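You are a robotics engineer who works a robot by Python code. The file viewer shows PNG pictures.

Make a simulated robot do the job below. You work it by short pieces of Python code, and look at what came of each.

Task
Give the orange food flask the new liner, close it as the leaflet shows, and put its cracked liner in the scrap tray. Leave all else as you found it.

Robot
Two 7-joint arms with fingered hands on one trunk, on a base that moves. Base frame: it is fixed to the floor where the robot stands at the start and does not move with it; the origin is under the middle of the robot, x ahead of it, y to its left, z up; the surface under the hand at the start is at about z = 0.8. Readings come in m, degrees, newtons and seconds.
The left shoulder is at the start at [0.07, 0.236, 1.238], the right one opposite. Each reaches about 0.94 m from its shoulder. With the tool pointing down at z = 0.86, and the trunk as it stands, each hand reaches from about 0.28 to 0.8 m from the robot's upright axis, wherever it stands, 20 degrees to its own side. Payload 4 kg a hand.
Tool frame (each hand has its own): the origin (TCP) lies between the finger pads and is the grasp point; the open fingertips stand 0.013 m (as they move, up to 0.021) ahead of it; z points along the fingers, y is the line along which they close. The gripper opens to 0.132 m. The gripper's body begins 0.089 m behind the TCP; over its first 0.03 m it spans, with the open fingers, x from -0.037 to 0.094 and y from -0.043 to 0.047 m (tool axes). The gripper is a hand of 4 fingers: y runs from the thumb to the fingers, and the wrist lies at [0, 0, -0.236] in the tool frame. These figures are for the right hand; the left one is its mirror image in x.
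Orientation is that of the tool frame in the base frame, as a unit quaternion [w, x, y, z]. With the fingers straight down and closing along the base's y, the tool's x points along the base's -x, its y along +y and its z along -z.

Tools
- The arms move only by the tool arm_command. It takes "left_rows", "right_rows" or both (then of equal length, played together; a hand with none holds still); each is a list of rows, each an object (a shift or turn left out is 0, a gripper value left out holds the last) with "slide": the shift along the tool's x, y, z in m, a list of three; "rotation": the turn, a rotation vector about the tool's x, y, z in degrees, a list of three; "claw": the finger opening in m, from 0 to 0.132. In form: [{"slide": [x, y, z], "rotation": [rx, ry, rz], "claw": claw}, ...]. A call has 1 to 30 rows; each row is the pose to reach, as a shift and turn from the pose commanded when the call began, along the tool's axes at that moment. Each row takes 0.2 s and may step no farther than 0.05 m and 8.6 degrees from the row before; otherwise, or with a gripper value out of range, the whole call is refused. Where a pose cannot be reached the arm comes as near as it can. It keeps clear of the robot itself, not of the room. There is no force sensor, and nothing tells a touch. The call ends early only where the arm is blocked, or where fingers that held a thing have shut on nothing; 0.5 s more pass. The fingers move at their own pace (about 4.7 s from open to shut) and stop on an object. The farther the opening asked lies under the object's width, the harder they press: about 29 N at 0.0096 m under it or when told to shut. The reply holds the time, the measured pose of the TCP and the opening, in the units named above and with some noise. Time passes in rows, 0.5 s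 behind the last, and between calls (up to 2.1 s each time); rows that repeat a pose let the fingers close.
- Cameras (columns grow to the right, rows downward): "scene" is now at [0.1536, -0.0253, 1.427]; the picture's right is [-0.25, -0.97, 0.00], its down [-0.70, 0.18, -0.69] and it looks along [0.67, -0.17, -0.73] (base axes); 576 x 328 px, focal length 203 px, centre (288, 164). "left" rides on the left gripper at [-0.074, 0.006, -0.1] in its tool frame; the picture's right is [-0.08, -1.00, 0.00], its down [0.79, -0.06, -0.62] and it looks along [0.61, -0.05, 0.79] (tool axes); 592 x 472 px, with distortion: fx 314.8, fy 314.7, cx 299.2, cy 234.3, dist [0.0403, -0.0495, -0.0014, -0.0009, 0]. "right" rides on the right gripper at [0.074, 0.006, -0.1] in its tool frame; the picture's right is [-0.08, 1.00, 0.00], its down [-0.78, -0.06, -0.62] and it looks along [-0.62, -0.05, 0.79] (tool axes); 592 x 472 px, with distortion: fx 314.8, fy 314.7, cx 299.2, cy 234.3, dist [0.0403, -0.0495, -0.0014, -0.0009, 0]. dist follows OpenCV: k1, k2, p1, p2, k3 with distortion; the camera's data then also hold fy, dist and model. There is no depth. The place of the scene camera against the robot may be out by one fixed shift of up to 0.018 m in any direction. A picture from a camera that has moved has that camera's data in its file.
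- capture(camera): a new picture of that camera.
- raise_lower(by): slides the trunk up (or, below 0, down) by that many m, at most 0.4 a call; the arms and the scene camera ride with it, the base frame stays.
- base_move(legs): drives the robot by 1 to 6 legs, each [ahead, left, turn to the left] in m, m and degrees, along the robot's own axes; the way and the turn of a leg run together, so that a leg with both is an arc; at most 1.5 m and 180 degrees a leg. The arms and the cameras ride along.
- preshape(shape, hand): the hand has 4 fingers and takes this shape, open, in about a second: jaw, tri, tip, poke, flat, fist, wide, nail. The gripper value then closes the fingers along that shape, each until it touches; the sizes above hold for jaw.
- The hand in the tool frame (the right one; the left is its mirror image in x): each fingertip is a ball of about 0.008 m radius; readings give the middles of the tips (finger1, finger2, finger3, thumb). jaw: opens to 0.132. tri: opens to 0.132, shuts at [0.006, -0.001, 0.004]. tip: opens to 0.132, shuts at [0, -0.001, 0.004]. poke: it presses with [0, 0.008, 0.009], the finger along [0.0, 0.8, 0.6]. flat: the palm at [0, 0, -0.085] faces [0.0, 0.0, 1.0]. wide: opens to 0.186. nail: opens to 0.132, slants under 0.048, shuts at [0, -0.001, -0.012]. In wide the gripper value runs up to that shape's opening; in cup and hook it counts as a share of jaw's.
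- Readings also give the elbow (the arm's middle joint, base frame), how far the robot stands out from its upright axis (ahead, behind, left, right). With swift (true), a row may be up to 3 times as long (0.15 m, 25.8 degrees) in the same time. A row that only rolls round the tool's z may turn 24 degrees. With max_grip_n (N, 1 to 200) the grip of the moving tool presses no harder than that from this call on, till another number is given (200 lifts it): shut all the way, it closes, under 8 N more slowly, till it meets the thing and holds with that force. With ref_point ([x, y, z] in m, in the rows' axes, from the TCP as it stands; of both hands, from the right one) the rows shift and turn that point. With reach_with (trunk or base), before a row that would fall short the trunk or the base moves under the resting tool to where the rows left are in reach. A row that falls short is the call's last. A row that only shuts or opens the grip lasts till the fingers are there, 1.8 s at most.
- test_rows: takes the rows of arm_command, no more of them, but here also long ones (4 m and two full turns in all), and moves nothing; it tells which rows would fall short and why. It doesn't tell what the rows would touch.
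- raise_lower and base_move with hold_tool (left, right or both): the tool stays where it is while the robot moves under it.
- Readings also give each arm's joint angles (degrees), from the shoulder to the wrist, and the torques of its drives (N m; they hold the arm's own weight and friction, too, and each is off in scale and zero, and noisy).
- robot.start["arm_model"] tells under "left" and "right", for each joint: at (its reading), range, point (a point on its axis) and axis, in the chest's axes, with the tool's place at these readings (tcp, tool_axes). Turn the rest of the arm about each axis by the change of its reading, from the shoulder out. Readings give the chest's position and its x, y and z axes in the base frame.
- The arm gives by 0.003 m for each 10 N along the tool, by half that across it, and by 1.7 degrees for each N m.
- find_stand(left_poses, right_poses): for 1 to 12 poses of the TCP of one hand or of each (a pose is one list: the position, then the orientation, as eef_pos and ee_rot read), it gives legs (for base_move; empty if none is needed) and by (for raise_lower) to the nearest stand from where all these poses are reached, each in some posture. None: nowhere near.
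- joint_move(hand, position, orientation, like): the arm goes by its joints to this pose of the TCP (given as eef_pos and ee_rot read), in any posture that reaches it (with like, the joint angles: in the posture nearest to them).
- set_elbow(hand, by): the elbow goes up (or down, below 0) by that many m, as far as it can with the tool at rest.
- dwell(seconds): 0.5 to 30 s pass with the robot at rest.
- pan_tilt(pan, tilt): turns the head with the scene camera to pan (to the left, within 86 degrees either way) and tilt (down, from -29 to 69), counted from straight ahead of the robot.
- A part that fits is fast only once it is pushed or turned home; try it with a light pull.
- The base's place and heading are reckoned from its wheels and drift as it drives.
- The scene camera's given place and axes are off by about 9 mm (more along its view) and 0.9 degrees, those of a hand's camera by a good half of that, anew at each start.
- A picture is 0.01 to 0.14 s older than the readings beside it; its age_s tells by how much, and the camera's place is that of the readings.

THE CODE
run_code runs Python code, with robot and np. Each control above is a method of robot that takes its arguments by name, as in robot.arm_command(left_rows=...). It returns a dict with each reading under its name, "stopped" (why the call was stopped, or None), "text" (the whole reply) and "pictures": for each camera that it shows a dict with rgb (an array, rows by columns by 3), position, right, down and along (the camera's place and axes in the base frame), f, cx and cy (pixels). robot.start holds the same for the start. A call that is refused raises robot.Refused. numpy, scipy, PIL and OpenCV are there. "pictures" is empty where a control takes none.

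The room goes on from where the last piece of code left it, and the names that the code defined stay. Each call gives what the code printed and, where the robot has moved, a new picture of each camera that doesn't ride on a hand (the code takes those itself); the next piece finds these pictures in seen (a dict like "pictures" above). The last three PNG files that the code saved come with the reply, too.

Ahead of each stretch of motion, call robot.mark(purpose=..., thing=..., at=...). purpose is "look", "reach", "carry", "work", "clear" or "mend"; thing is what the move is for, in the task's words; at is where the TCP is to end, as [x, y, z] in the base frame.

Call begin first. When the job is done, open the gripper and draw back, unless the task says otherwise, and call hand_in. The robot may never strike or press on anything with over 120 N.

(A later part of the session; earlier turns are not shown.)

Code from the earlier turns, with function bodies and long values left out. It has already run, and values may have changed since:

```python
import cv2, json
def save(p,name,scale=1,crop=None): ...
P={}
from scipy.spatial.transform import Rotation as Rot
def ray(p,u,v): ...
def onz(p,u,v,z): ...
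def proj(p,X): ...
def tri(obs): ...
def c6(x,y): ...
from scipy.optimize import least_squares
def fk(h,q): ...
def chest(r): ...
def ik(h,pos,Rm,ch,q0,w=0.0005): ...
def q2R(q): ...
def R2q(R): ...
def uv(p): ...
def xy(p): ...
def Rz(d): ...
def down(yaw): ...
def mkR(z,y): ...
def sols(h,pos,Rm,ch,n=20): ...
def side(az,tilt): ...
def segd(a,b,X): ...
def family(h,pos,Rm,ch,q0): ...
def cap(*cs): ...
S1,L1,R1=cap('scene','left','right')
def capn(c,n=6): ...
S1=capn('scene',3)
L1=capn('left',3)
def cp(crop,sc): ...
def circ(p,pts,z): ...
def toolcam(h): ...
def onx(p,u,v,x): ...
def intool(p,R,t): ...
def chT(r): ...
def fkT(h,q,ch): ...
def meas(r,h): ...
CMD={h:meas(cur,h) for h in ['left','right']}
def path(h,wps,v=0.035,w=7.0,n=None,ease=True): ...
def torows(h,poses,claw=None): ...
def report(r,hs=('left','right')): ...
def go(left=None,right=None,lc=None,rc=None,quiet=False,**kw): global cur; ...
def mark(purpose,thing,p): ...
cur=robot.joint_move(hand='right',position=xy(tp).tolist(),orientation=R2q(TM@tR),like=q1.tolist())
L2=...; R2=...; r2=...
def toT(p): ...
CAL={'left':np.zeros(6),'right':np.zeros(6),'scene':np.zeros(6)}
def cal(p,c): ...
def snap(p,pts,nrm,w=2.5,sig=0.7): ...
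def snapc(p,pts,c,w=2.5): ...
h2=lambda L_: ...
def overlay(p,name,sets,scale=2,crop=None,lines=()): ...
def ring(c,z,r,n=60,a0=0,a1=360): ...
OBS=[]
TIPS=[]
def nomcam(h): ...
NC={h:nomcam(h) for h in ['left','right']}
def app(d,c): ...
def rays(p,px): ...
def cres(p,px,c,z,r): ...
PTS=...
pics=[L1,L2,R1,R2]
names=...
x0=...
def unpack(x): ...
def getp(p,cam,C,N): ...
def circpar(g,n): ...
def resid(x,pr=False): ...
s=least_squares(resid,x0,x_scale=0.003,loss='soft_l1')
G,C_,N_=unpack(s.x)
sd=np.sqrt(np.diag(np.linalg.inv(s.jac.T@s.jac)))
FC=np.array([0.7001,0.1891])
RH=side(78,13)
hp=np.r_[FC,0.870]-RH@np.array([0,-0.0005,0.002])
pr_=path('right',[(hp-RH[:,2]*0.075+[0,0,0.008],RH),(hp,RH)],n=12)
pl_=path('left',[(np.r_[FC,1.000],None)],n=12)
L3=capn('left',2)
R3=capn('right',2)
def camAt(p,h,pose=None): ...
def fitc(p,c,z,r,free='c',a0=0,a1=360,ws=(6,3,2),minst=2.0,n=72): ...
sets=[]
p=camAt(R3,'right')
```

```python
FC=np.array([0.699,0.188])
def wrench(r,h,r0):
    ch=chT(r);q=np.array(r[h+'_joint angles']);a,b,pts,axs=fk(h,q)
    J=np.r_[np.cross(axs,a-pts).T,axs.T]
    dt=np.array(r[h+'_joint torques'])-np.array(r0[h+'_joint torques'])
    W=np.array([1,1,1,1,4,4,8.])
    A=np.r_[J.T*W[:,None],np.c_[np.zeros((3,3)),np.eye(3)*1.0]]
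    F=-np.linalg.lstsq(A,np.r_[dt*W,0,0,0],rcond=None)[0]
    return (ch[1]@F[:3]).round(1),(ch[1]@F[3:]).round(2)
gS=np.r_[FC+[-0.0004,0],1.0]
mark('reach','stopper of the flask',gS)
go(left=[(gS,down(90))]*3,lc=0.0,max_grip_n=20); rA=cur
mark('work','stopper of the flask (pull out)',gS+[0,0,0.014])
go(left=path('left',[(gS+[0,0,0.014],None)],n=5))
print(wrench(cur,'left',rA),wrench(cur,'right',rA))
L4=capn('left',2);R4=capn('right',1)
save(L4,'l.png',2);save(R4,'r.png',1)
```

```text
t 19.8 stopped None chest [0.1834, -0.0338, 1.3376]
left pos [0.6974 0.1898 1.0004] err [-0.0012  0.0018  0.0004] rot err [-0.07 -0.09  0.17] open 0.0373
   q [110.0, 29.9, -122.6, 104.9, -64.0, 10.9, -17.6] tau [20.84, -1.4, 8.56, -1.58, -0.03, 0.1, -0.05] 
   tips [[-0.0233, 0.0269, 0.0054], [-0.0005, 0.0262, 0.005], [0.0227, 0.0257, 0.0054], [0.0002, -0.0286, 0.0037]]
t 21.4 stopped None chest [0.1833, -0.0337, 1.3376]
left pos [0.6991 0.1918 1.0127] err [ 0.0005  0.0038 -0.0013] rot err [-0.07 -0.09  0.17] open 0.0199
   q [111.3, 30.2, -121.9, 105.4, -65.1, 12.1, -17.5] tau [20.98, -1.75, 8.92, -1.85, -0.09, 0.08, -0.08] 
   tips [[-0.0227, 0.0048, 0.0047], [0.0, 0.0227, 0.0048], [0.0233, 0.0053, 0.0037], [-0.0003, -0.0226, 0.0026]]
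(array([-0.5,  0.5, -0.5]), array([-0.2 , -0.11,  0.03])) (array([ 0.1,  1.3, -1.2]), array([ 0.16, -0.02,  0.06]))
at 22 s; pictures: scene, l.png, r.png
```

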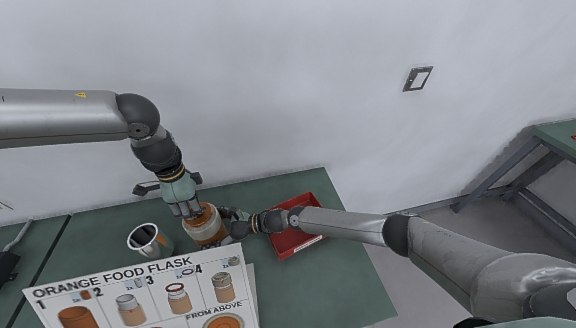

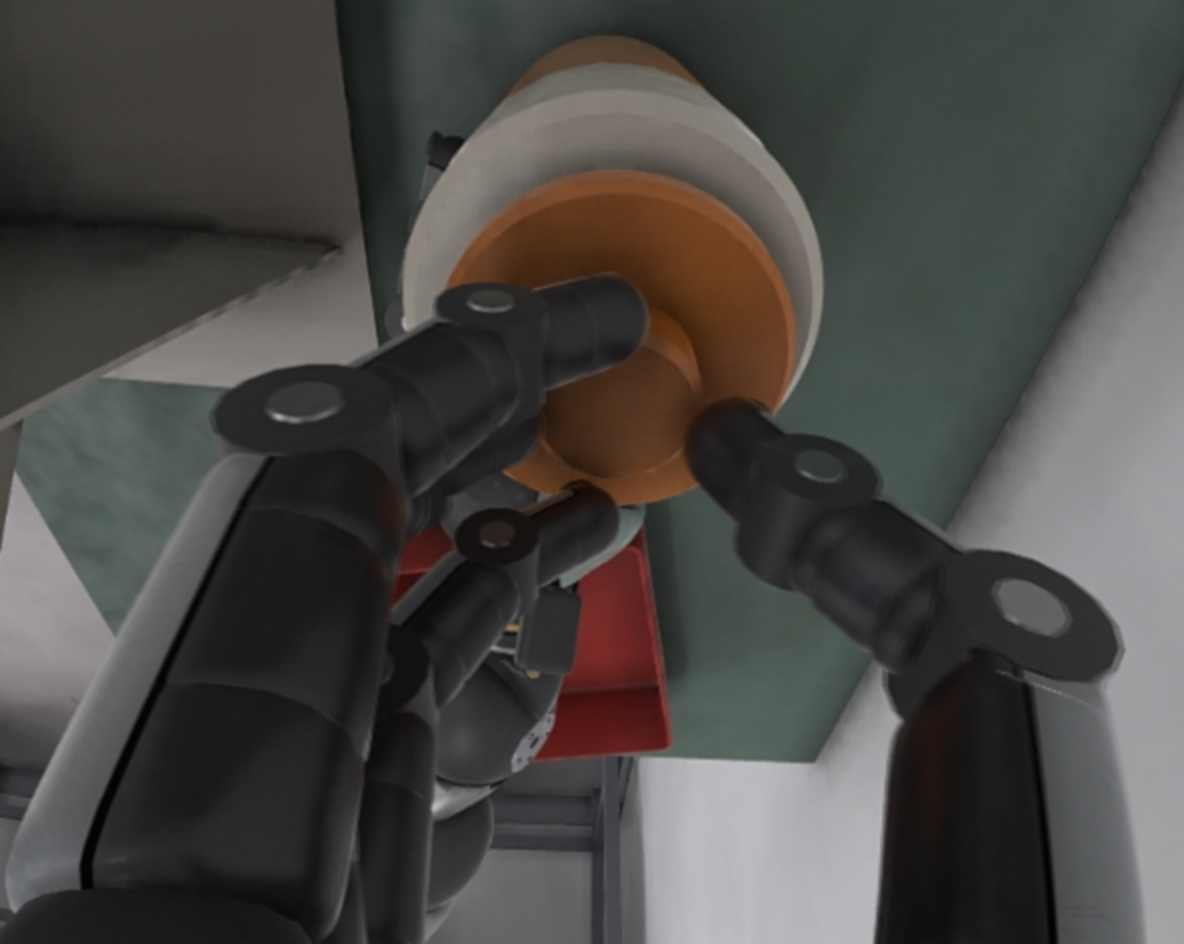

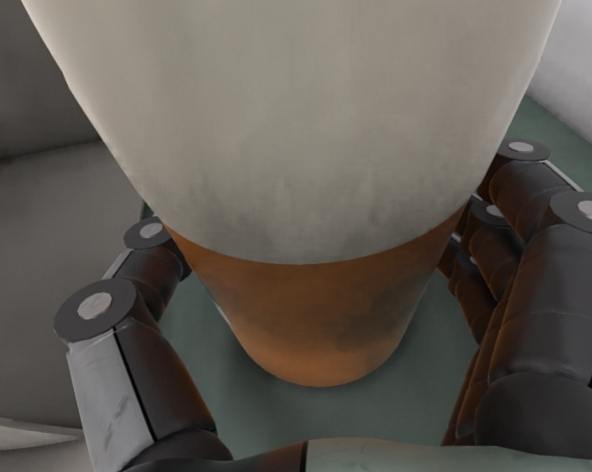

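```python
p=camAt(L4,'left');sets=[]
for z in (.982,.986,.99,.995):
    f,px=fitc(p,FC,z,.0411,'cz',-60,150);print('disc',f,len(px))
    sets.append(px)
f,px=fitc(p,FC,.9622,.0515,'cz',-20,170);print('col',f,len(px))
overlay(p,'l.png',[sets[1],px],3,(130,0,480,320))
print(cur['text'])
```

```text
disc [0.6985 0.1876 0.9818 0.0411] 53
disc [0.6985 0.1876 0.982  0.0411] 54
disc [0.7003 0.1884 0.9822 0.0411] 50
disc [0.6996 0.1883 0.9997 0.0411] 37
col [0.6985 0.1883 0.9635 0.0515] 72
clock: 21.4
left_eef_pos: [0.7246, -0.021, 1.0127]
left_ee_rot: [0.0, -0.596, 0.803, -0.001]
left_opening: 0.0199
left_shape: jaw
left_fingertips: [[-0.0227, 0.0048, 0.0047], [0.0, 0.0227, 0.0048], [0.0233, 0.0053, 0.0037], [-0.0003, -0.0226, 0.0026]]
left_joint angles: [111.3, 30.2, -121.9, 105.4, -65.1, 12.1, -17.5]
left_joint torques: [20.98, -1.75, 8.92, -1.85, -0.09, 0.08, -0.08]
left_elbow: [0.6428, 0.2348, 1.4386]
right_eef_pos: [0.7229, -0.0261, 0.8713]
right_ee_rot: [-0.318, 0.674, 0.396, 0.536]
right_opening: 0.0928
right_shape: jaw
right_fingertips: [[0.0224, 0.054, 0.0054], [-0.0009, 0.0535, 0.006], [-0.0238, 0.0539, 0.0047], [-0.0002, -0.0579, 0.0033]]
right_joint angles: [37.8, 20.9, -78.3, 75.2, -10.7, 17.8, 126.8]
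right_joint torques: [17.56, -0.51, 7.83, 7.11, 0.97, 0.93, -0.06]
right_elbow: [0.3562, -0.4297, 1.0749]
left joints allow a turn about the tool's z of: [160.0, -190.0]
trunk travel left (down, up): [-0.818, 0.122]
robot x, y, heading: [0.1799, -0.0328, -16.6]
stands out: [0.588, 0.288, 0.466, 0.408]
chest position: [0.1833, -0.0337, 1.3376]
chest axes: [[0.9579, -0.2869, -0.0037], [0.2869, 0.958, -0.0003], [0.0037, -0.0008, 1.0]]
head pan, tilt: [-14.2, 46.4]
at 22 s; pictures: l.png
```

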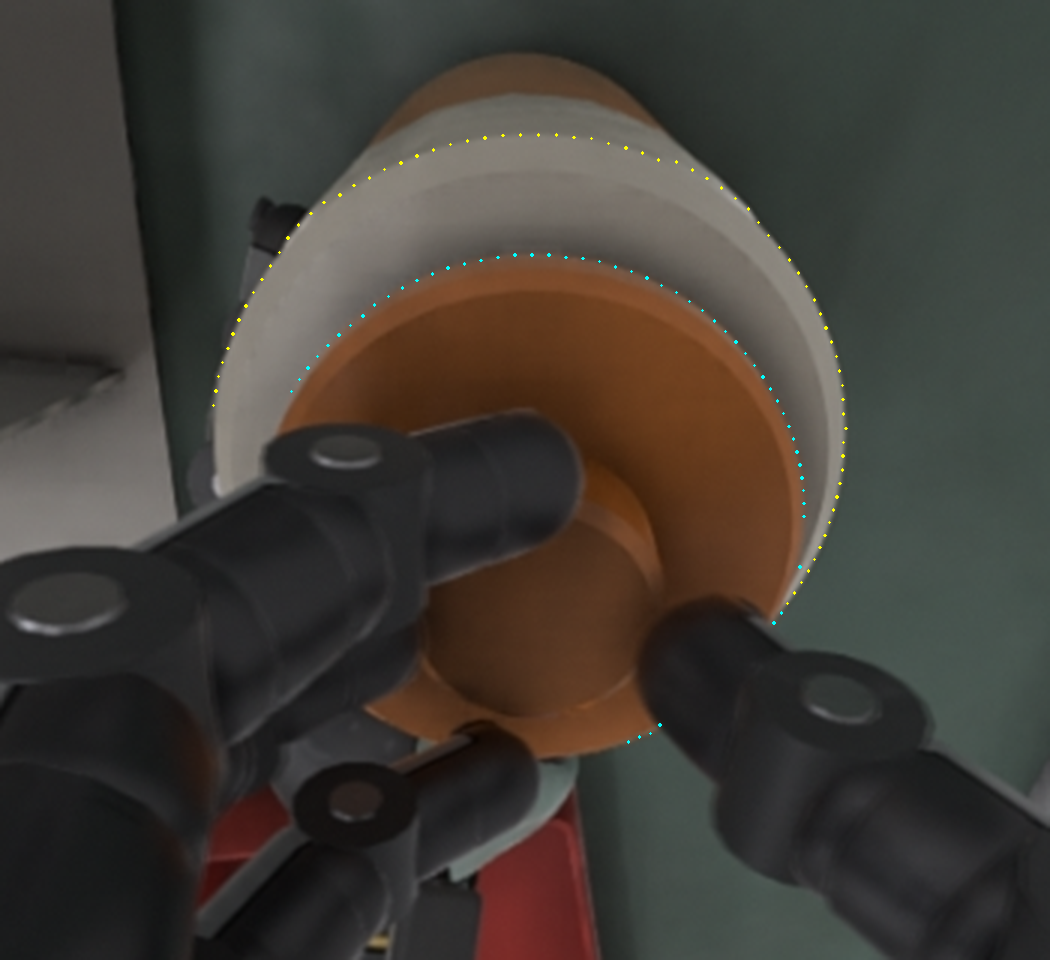

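```python
gS=np.r_[0.6983,0.1878,0.999]
mark('mend','stopper of the flask (grip anew)',gS)
go(left=[CMD['left']],lc=0.048,quiet=True)
go(left=path('left',[(gS,None)],n=3)); rA=cur
go(left=[CMD['left']]*2,lc=0.0,max_grip_n=29); rB=cur
La=capn('left',2);pa=camAt(La,'left')
print('disc',fitc(pa,FC,.982,.0411,'cz',-10,140)[0],'col',fitc(pa,FC,.9625,.0515,'cz',-10,170)[0])
mark('work','stopper of the flask (pull out)',gS+[0,0,0.006])
go(left=path('left',[(gS+[0,0,0.006],None)],n=4))
print(wrench(cur,'left',rA),wrench(cur,'right',rA))
L4=capn('left',2);p=camAt(L4,'left')
print('disc',fitc(p,FC,.985,.0411,'cz',-10,140)[0],'col',fitc(p,FC,.9625,.0515,'cz',-10,170)[0])
save(La,'l0.png',2,(130,0,480,320));save(L4,'l.png',2,(130,0,480,320))
```

```text
t 23.6 stopped None chest [0.1832, -0.0337, 1.3377]
left pos [0.6977 0.1891 1.0011] err [-0.0006  0.0013  0.0021] rot err [-0.07 -0.09  0.17] open 0.0485
   q [109.7, 30.0, -122.3, 104.9, -64.2, 10.7, -17.6] tau [20.3, -0.23, 8.36, -1.03, -0.01, 0.03, 0.0] 
   tips [[-0.0232, 0.0323, 0.0047], [0.0005, 0.032, 0.0052], [0.0233, 0.0324, 0.005], [-0.0006, -0.0338, 0.0035]]
t 26.7 stopped None chest [0.1833, -0.0337, 1.3376]
left pos [0.6988 0.191  0.998 ] err [ 0.0005  0.0032 -0.001 ] rot err [-0.28  0.2   0.17] open 0.0214
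   q [109.7, 30.0, -122.4, 104.7, -64.2, 11.0, -17.9] tau [20.93, -0.28, 8.64, -1.17, -0.21, 0.17, -0.06] 
   tips [[-0.0229, 0.0023, 0.0021], [0.0004, 0.0241, 0.0044], [0.0226, 0.0037, 0.0045], [0.0002, -0.0228, 0.0024]]
disc [0.6979 0.1863 0.976  0.0411] col [0.6978 0.1878 0.9626 0.0515]
t 27.8 stopped None chest [0.1837, -0.0336, 1.3376]
left pos [0.6984 0.1888 1.0011] err [ 0.0001  0.001  -0.0039] rot err [-0.05  0.32  0.17] open 0.0212
   q [109.9, 29.9, -122.2, 104.7, -64.5, 11.3, -17.8] tau [25.38, -1.45, 11.15, -2.58, -0.03, -0.04, -0.01] 
   tips [[-0.0228, 0.0036, 0.0041], [0.0004, 0.0241, 0.0044], [0.0226, 0.0037, 0.0045], [0.0002, -0.0228, 0.0024]]
(array([ -1.8,   1.8, -10.5]), array([-0.64, -0.38,  0.01])) (array([0.6, 1.8, 2.4]), array([ 0.38, -0.24,  0.  ]))
disc [0.6977 0.1864 0.9816 0.0411] col [0.6978 0.1879 0.9681 0.0515]
at 28 s; pictures: scene, l0.png, l.png
```

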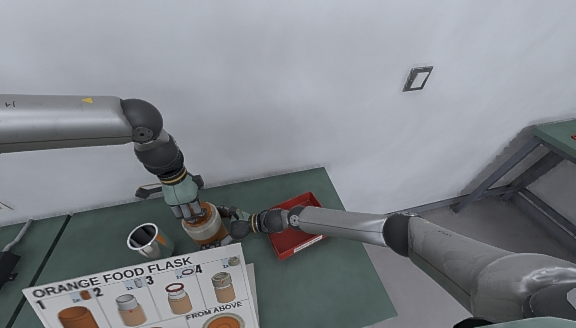

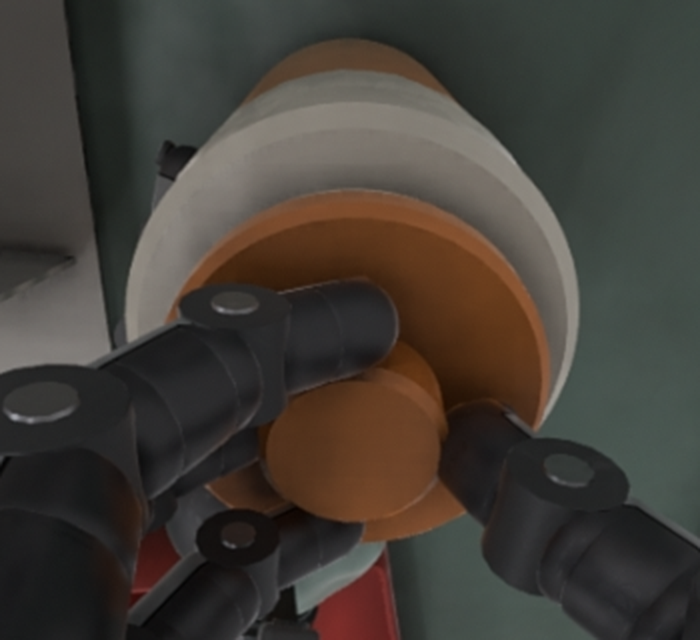

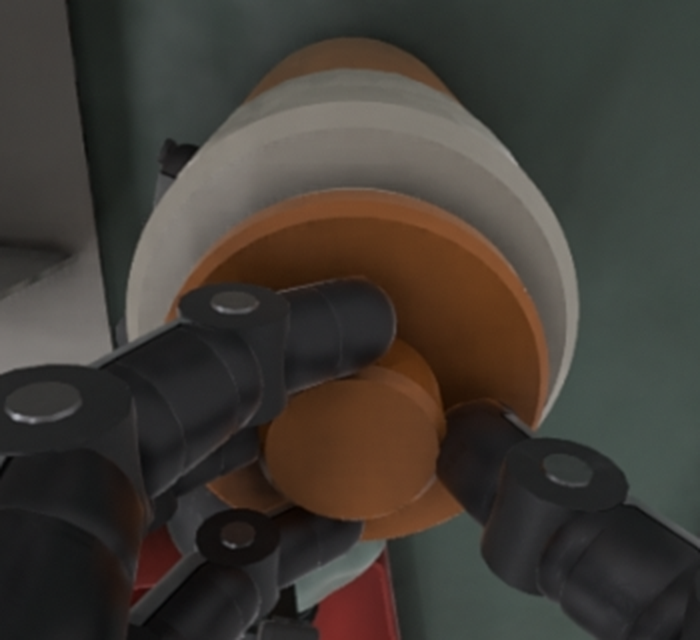

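```python
mark('work','stopper of the flask (pull out)',gS+[0,0,0.013])
go(left=path('left',[(gS+[0,0,0.013],None)],n=4)); report(cur,['right'])
print(wrench(cur,'left',rA),wrench(cur,'right',rA))
L4=capn('left',2);p=camAt(L4,'left');R4=capn('right',1)
print('disc',fitc(p,FC,.989,.0411,'cz',-10,140)[0],'col',fitc(p,FC,.968,.0515,'cz',-10,170)[0])
save(L4,'l.png',2,(130,0,480,320));save(R4,'r.png')
```

```text
t 29.5 stopped None chest [0.1834, -0.0338, 1.3376]
left pos [0.7    0.1908 1.0113] err [ 0.0017  0.003  -0.0007] rot err [-0.32 -0.05  0.01] open 0.0211
   q [110.9, 30.3, -121.7, 105.2, -65.2, 11.9, -17.8] tau [20.41, -1.62, 9.22, -2.04, -0.04, 0.05, -0.04] 
   tips [[-0.0228, 0.0036, 0.0041], [0.0004, 0.0241, 0.0044], [0.0226, 0.0037, 0.0045], [0.0002, -0.0228, 0.0024]]
t 29.5 stopped None chest [0.1834, -0.0338, 1.3376]
right pos [0.6981 0.1873 0.8717] err [-0.002   0.0002  0.0013] rot err [-0.01  0.25 -0.01] open 0.0925
   q [37.8, 21.0, -78.3, 75.4, -10.7, 17.7, 126.8] tau [17.41, -1.38, 7.76, 7.4, 1.01, 1.08, -0.05] 
   tips [[0.0229, 0.0536, 0.0055], [-0.0009, 0.0535, 0.006], [-0.0238, 0.0539, 0.0047], [-0.0002, -0.0579, 0.0033]]
(array([-2. ,  2.1, -0.7]), array([-0.67, -0.51,  0.04])) (array([ 1.3,  0.1, -1.4]), array([ 0.23, -0.04,  0.23]))
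disc [0.6978 0.1865 0.9897 0.0411] col [0.6971 0.1866 0.963  0.0515]
at 30 s; pictures: scene, l.png, r.png
```

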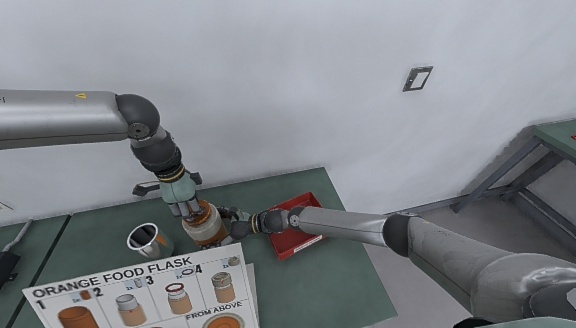

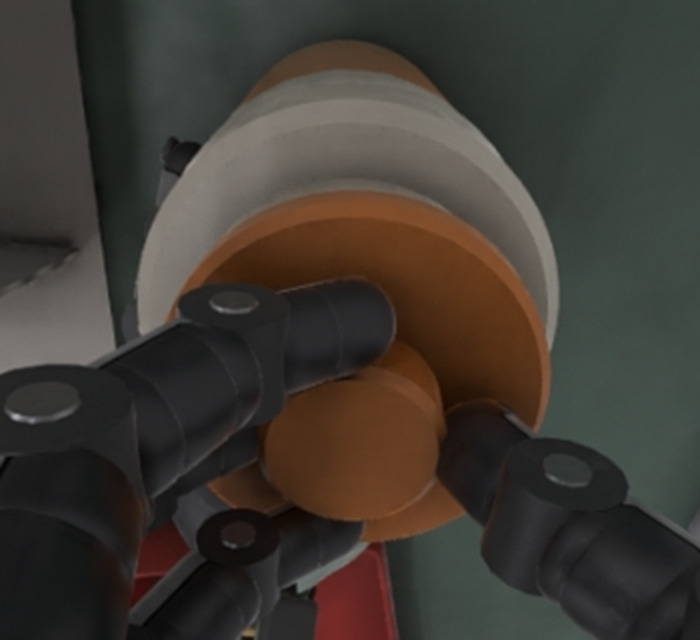

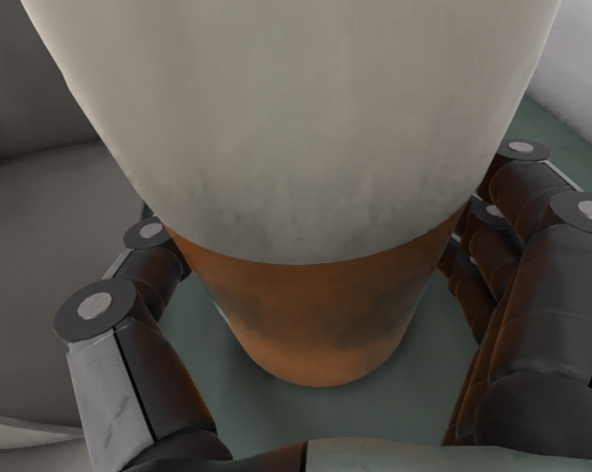

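```python
PS=np.array([0.82,0.29])
pl_=path('left',[([0.6985,0.188,1.035],None),([0.72,0.206,1.05],None),([0.79,0.265,1.025],None),(np.r_[PS,0.95],None),(np.r_[PS,0.855],None)],v=0.03)
t=robot.test_rows(left_rows=torows('left',pl_+[(np.r_[PS,0.83],down(90))]));print(t['text'])
for q in ([0.72,0.60,0.84],[0.745,0.475,0.812]):
    print(robot.test_rows(left_rows=torows('left',[(np.r_[q[:2],1.05],down(90)),(np.array(q),down(90))]))['text'])
```

```text
every row is in reach
left fingertips at the last pose, as now bent (base frame): [[0.872, 0.062, 0.825], [0.846, 0.046, 0.824], [0.859, 0.018, 0.825], [0.891, 0.032, 0.827]]
every row is in reach
left fingertips at the last pose, as now bent (base frame): [[0.867, 0.388, 0.835], [0.841, 0.372, 0.834], [0.853, 0.344, 0.835], [0.886, 0.358, 0.837]]
every row is in reach
left fingertips at the last pose, as now bent (base frame): [[0.854, 0.261, 0.807], [0.829, 0.245, 0.806], [0.841, 0.217, 0.807], [0.874, 0.231, 0.809]]
at 30 s; pictures: scene
```

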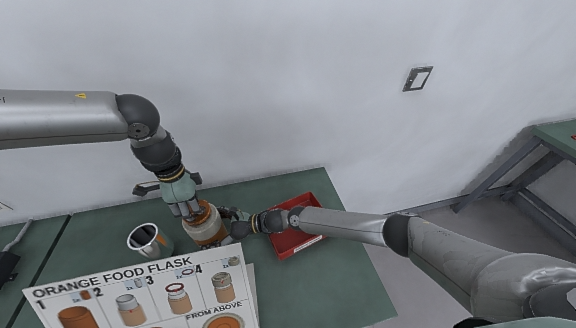

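```python
mark('carry','stopper of the flask (set aside)',np.r_[PS,0.843])
go(left=pl_);rA=cur;report(cur,['right'])
L5=capn('left',2);R5=capn('right',2);S5=capn('scene',3)
save(L5,'l.png',2);save(R5,'r.png',2);save(S5,'s.png',7,(100,150,260,270))
```

```text
t 32.8 stopped None chest [0.1848, -0.0338, 1.3379]
left pos [0.8215 0.2928 0.8537] err [ 0.0015  0.0028 -0.0013] rot err [-0.25  0.04  0.01] open 0.0207
   q [88.2, 23.7, -126.0, 59.7, -56.2, 16.0, -48.8] tau [25.49, 0.53, 6.94, -2.29, 0.05, -0.01, 0.01] 
   tips [[-0.0231, 0.0044, 0.0049], [0.0004, 0.0241, 0.0044], [0.0226, 0.0037, 0.0045], [0.0002, -0.0228, 0.0024]]
t 32.8 stopped None chest [0.1848, -0.0338, 1.3379]
right pos [0.698  0.1877 0.8717] err [-0.0022  0.0006  0.0013] rot err [-0.01  0.25 -0.01] open 0.0925
   q [37.7, 21.0, -78.3, 75.4, -10.6, 17.7, 126.8] tau [17.86, -0.85, 8.22, 6.71, 1.27, 1.06, -0.09] 
   tips [[0.0229, 0.0536, 0.0055], [-0.0009, 0.0535, 0.006], [-0.0238, 0.0539, 0.0047], [-0.0002, -0.0579, 0.0033]]
at 33 s; pictures: scene, l.png, r.png, s.png
```

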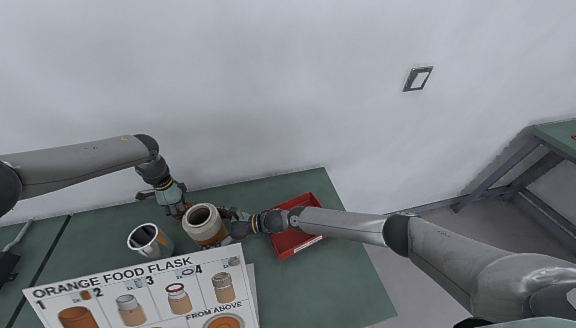

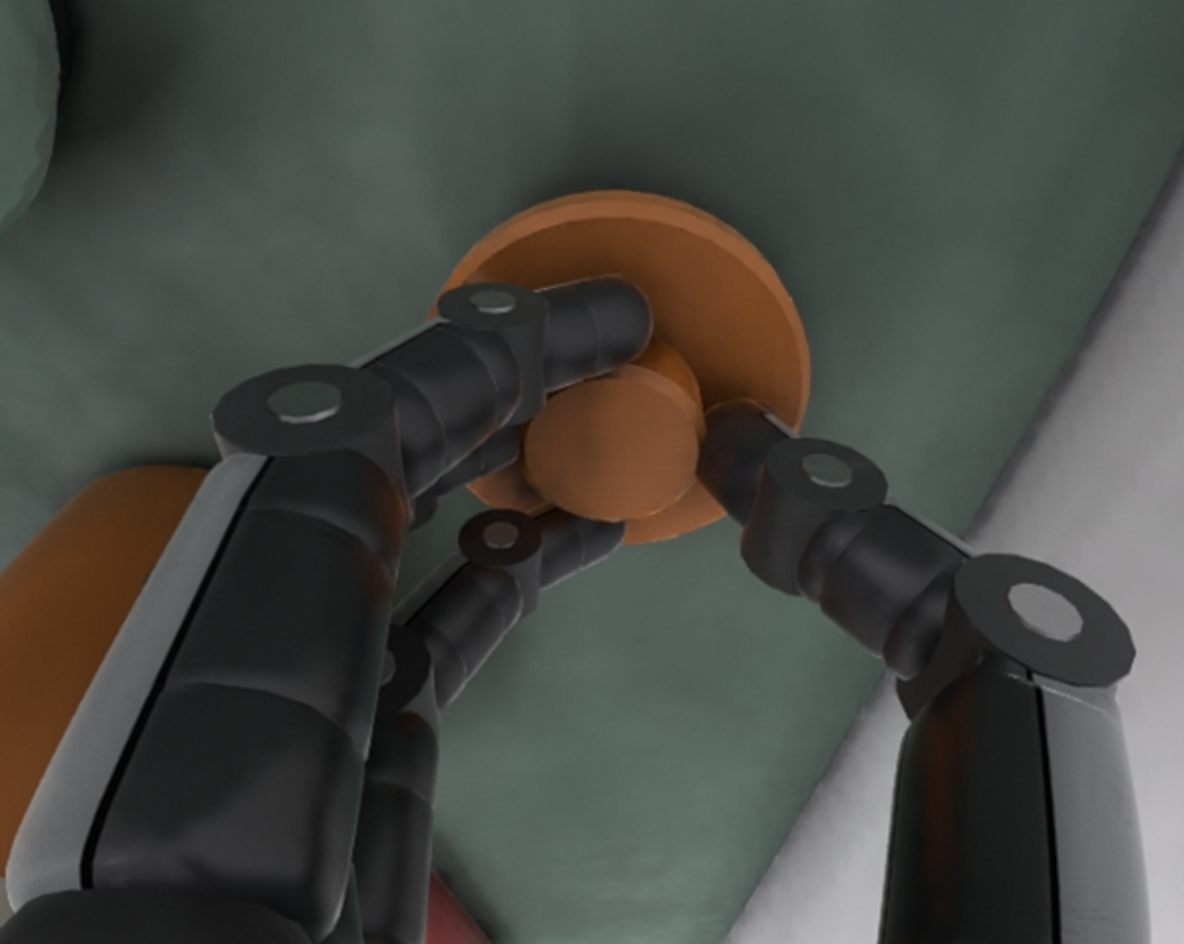

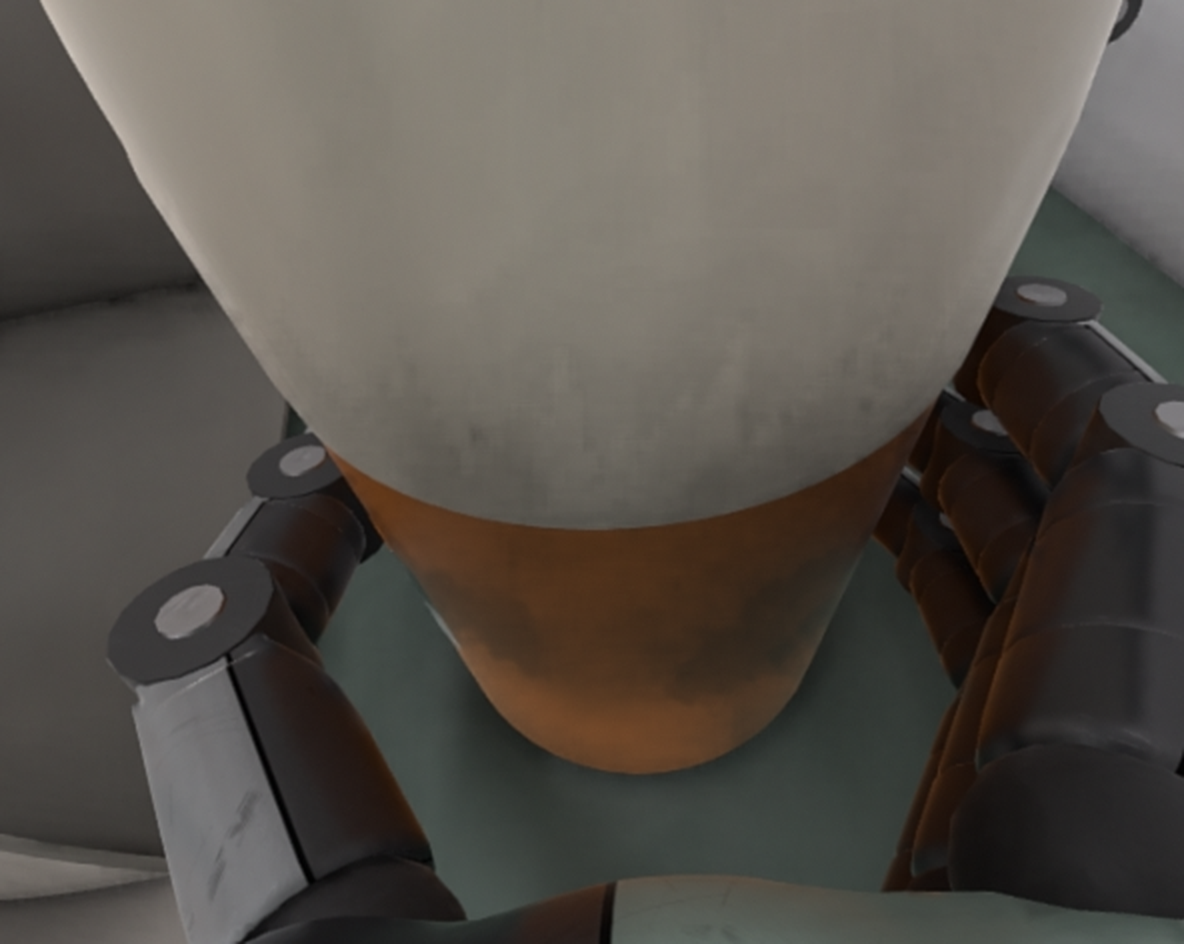

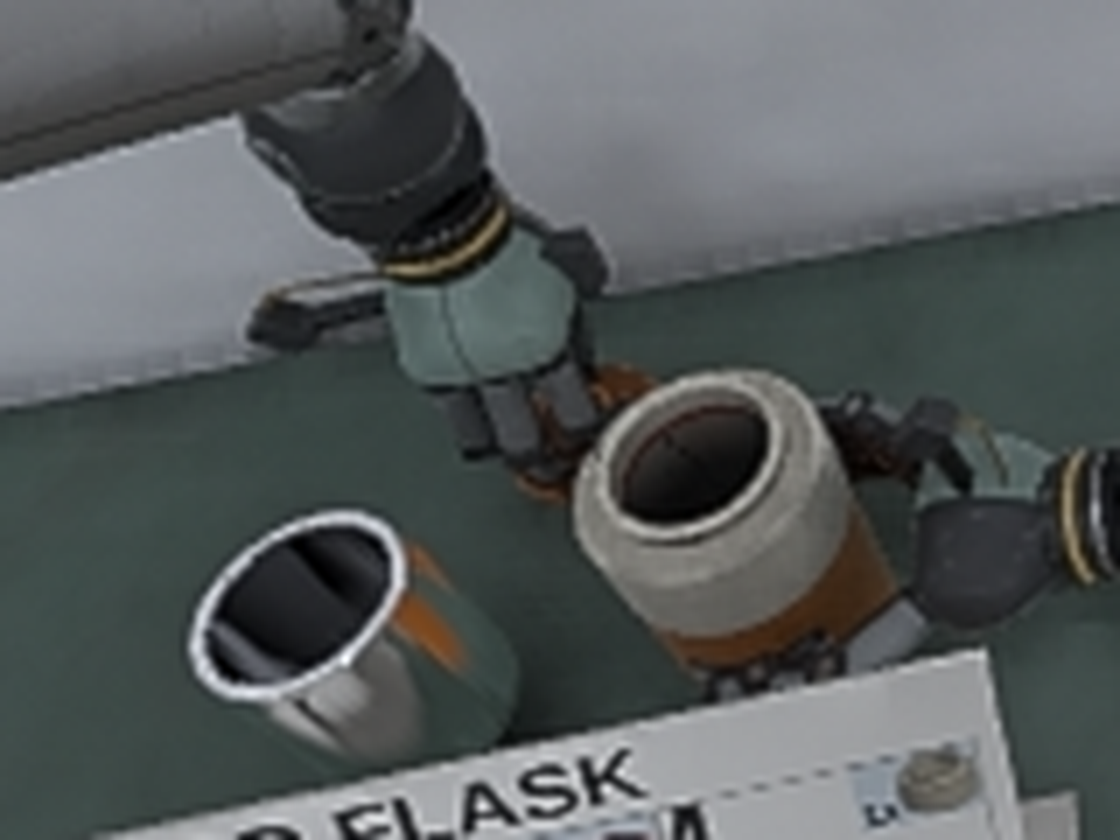

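```python
def lower(zs,ref,thr=3.0,h='left'):
    for z in zs:
        p=CMD[h][0].copy(); dz=abs(p[2]-z); p[2]=z
        go(**{h:path(h,[(p,None)],n=max(2,int(np.ceil(dz/0.004))))},quiet=True)
        F,M=wrench(cur,h,ref); print('z',z,'F',F,'M',M,'err',meas(cur,h)[0]-p)
        if F[2]>thr or cur['stopped']: return True
    return False
lower([0.844,0.839,0.834,0.830],rA)
L5=capn('left',2);save(L5,'l.png',1.5)
```

```text
z 0.844 F [0.3 0.4 1.5] M [-0.13  0.05  0.04] err [ 0.0005  0.0022 -0.0002]
z 0.839 F [-0.2  0.1  3. ] M [-0.02 -0.1   0.05] err [ 0.0002 -0.      0.001 ]
z 0.834 F [-0.3  1.2 11.9] M [-0.03 -0.03  0.09] err [0.0009 0.0019 0.0036]
at 35 s; pictures: scene, l.png
```

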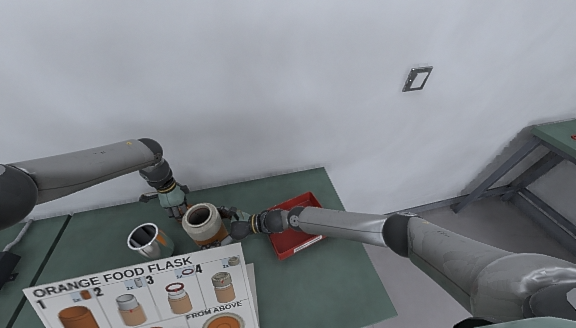

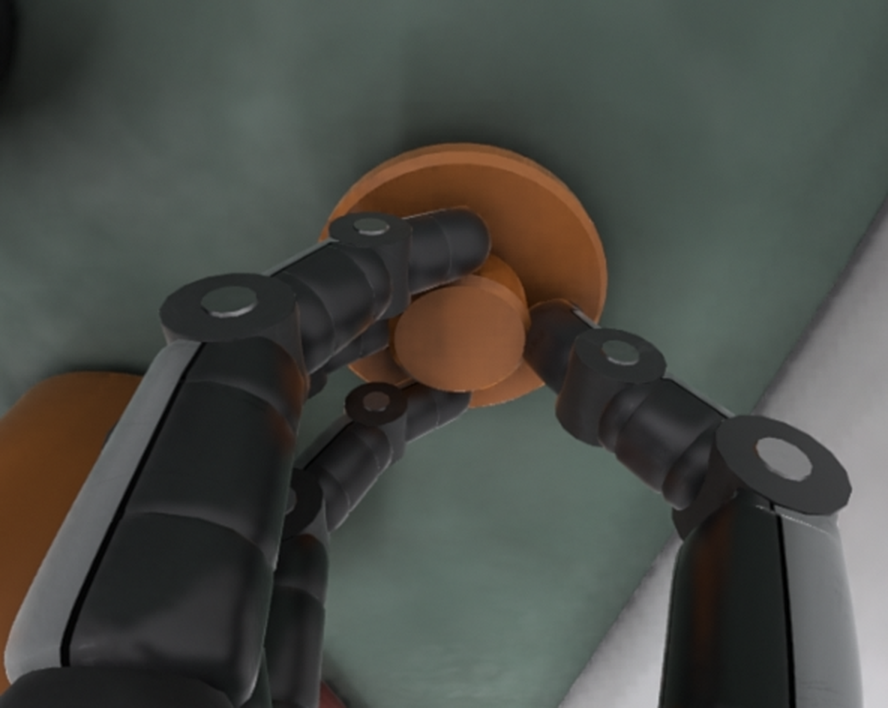

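```python
ZS=0.839
mark('clear','stopper of the flask',np.r_[PS,0.87])
go(left=[CMD['left']],lc=0.046,quiet=True)
FC=np.array([0.698,0.1875])
mark('reach','collar of the flask',np.r_[FC,0.95])
pl_=path('left',[(np.r_[PS,0.93],None),([0.80,0.273,1.0],None),([0.73,0.215,1.02],None),(np.r_[FC,1.0],None)],n=14)
go(left=pl_,lc=0.128)
L6=capn('left',2);p=camAt(L6,'left');sets=[]
for n,z,rr in [('col',.9625,.0515),('neck',.9766,.039),('neckin',.9766,.034)]:
    f,px=fitc(p,FC,z,rr,'cr');print(n,f,len(px));sets.append(px)
overlay(p,'l.png',sets,3,(130,0,480,320))
```

```text
t 40.1 stopped None chest [0.1855, -0.0342, 1.3375]
left pos [0.6992 0.1893 0.9998] err [ 0.0012  0.0018 -0.0002] rot err [-0.16 -0.02  0.17] open 0.129
   q [105.0, 31.8, -115.3, 104.0, -70.1, 8.1, -19.4] tau [21.27, -0.55, 9.27, -1.35, -0.03, 0.19, -0.12] 
   tips [[-0.0228, 0.0721, 0.006], [0.0005, 0.0719, 0.0057], [0.0222, 0.0718, 0.0065], [-0.0001, -0.073, 0.0044]]
col [0.6976 0.1893 0.9625 0.0513] 70
neck [0.6976 0.1894 0.9766 0.0377] 64
neckin [0.6977 0.1892 0.9766 0.0333] 71
at 40 s; pictures: scene, l.png
```

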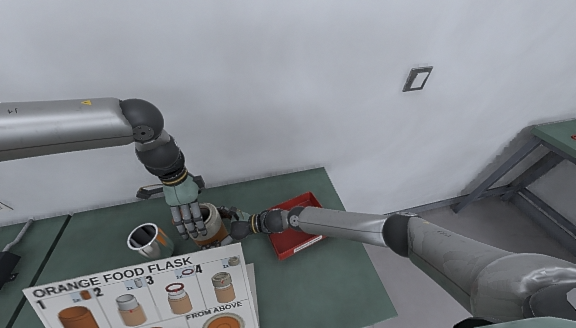

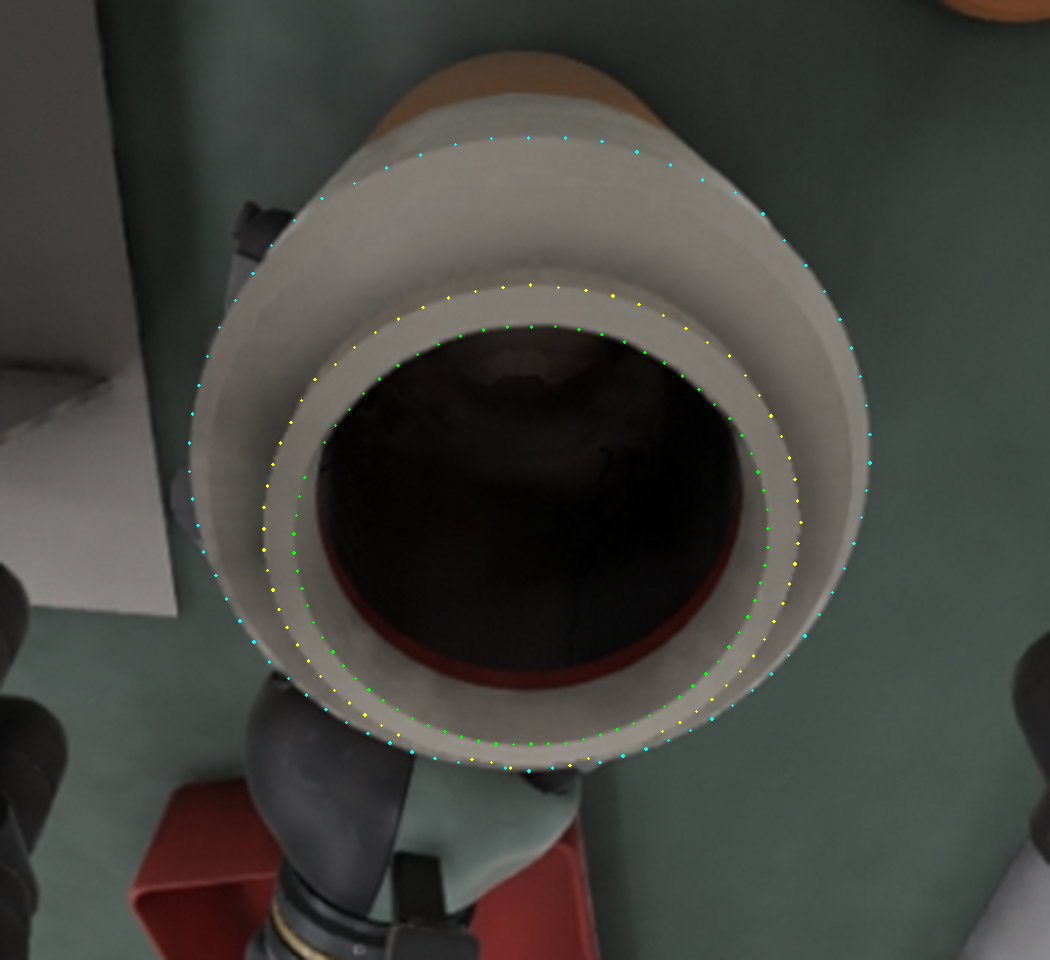

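```python
FC=np.array([0.6976,0.189]); gC=np.r_[FC+[-0.0004,0],0.948]
mark('reach','collar of the flask',gC)
go(left=path('left',[(gC,None)],n=5),lc=0.118);rA=cur
Lc0=capn('left',2);pc0=camAt(Lc0,'left');print('neckin',fitc(pc0,FC,.9766,.0333,'cz')[0])
go(left=[CMD['left']],lc=0.0,max_grip_n=29);print(wrench(cur,'left',rA))
Lc1=capn('left',2);pc1=camAt(Lc1,'left');print('neckin',fitc(pc1,FC,.9766,.0333,'cz')[0])
mark('work','collar of the flask (pull off)',gC+[0,0,0.013])
go(left=path('left',[(gC+[0,0,0.013],None)],n=6)); report(cur,['right'])
print(wrench(cur,'left',rA),wrench(cur,'right',rA))
L4=capn('left',2);R4=capn('right',1);p=camAt(L4,'left');print('neckin',fitc(p,FC,.9896,.0333,'cz')[0])
save(L4,'l.png',1.5);save(R4,'r.png',1.5)
```

```text
t 41.5 stopped None chest [0.1856, -0.0342, 1.3375]
left pos [0.6969 0.1904 0.9466] err [-0.0003  0.0014 -0.0014] rot err [-0.16 -0.02  0.17] open 0.1172
   q [99.1, 31.1, -117.3, 101.4, -66.3, 3.2, -21.0] tau [21.34, -0.75, 8.51, -0.3, -0.05, 0.04, -0.1] 
   tips [[-0.0235, 0.0671, 0.0048], [-0.0002, 0.0677, 0.0054], [0.0227, 0.0668, 0.0046], [0.0006, -0.0685, 0.0032]]
neckin [0.6985 0.1889 0.9783 0.0333]
t 43.6 stopped None chest [0.1856, -0.0342, 1.3375]
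left pos [0.6969 0.1903 0.9466] err [-0.0003  0.0013 -0.0014] rot err [-0.18  0.14  0.17] open 0.0907
   q [99.1, 31.0, -117.3, 101.3, -66.3, 3.3, -21.1] tau [20.44, -0.72, 8.98, 0.52, -0.28, 0.59, -0.04] 
   tips [[-0.0229, 0.0512, 0.0042], [0.0006, 0.0569, 0.0058], [0.0226, 0.0516, 0.0046], [0.0001, -0.058, 0.0032]]
(array([ 2.5,  0.2, -1. ]), array([ 0.03,  0.01, -0.06]))
neckin [0.6972 0.1889 0.9787 0.0333]
t 45.2 stopped None chest [0.1859, -0.0342, 1.3375]
left pos [0.6962 0.1908 0.9538] err [-0.001   0.0018 -0.0072] rot err [0.   0.   0.17] open 0.0907
   q [99.8, 31.3, -116.9, 101.9, -67.0, 3.7, -20.8] tau [26.89, -1.47, 12.46, 0.44, -0.43, 0.97, -0.05] 
   tips [[-0.0229, 0.0512, 0.0042], [0.0006, 0.0569, 0.0058], [0.0226, 0.0516, 0.0046], [-0.0008, -0.0579, 0.0034]]
t 45.2 stopped None chest [0.1859, -0.0342, 1.3375]
right pos [0.6993 0.1891 0.8771] err [-0.0009  0.002   0.0067] rot err [ 0.61 -0.41  0.08] open 0.0919
   q [37.8, 21.2, -78.1, 76.1, -10.3, 17.7, 126.6] tau [14.75, 3.82, 5.12, 0.96, -0.36, -1.54, 0.18] 
   tips [[0.0235, 0.0529, 0.0054], [0.0006, 0.0543, 0.005], [-0.0238, 0.0539, 0.0047], [-0.0002, -0.0579, 0.0033]]
(array([  3.6,   1.1, -15.9]), array([-0.25, -0.15, -0.05])) (array([-3.9, -0.2, 11.8]), array([ 0.14, -0.35, -0.39]))
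neckin [0.6974 0.1886 0.9908 0.0333]
at 45 s; pictures: scene, l.png, r.png
```

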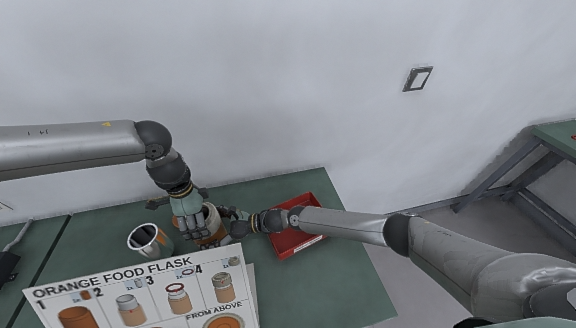

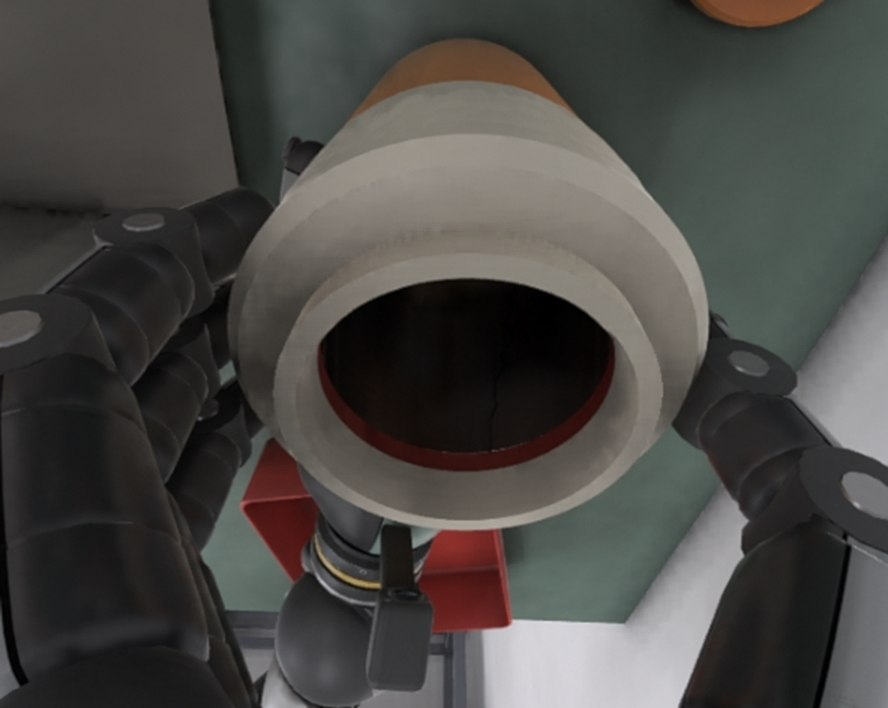

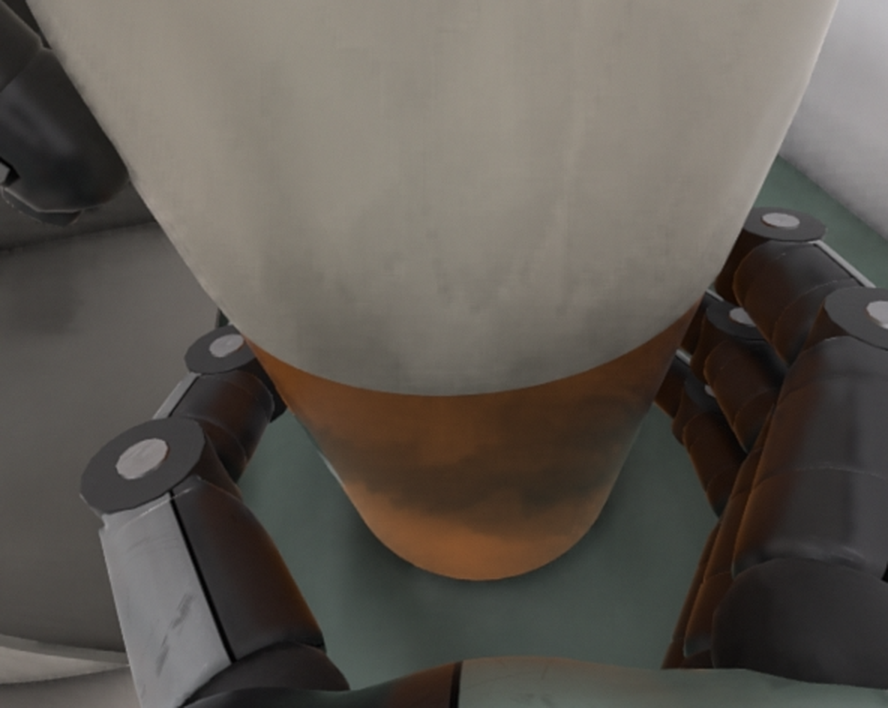

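```python
hp=CMD['right'][0].copy()
mark('work','collar of the flask (pull off)',gC+[0,0,0.017])
go(left=path('left',[(gC+[0,0,0.017],None)],n=5),right=path('right',[(hp+[0,0,-0.006],None)],n=5))
print(wrench(cur,'left',rA),wrench(cur,'right',rA))
L4=capn('left',2);R4=capn('right',1);p=camAt(L4,'left');print('neckin',fitc(p,FC,.995,.0333,'cz')[0])
save(L4,'l.png',1.5);save(R4,'r.png',1.5)
```

```text
t 46.5 stopped None chest [0.186, -0.0342, 1.3375]
left pos [0.6958 0.1913 0.9544] err [-0.0014  0.0023 -0.0106] rot err [0.07 0.09 0.17] open 0.0905
   q [99.9, 31.3, -116.8, 102.1, -67.2, 3.6, -20.7] tau [30.15, -1.0, 15.28, 1.04, -0.2, 1.31, -0.03] 
   tips [[-0.0229, 0.0512, 0.0042], [0.0006, 0.0569, 0.0058], [0.0226, 0.0516, 0.0046], [-0.0008, -0.0579, 0.0034]]
right pos [0.6983 0.1888 0.8773] err [-0.0019  0.0017  0.0129] rot err [ 1.19 -0.62 -0.02] open 0.0915
   q [37.6, 20.8, -78.0, 75.3, -10.1, 18.6, 126.3] tau [10.66, 6.82, 1.75, -3.15, -1.76, -3.48, 0.06] 
   tips [[0.0235, 0.0529, 0.0054], [-0.0001, 0.0532, 0.005], [-0.0233, 0.0532, 0.0052], [-0.0005, -0.0582, 0.0038]]
(array([  5.4,   1.1, -24.8]), array([ 0.12,  0.04, -0.07])) (array([-4.7, -0.9, 21.9]), array([ 0.07, -0.19, -0.3 ]))
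neckin [0.6976 0.1881 0.9941 0.0333]
at 47 s; pictures: scene, l.png, r.png
```

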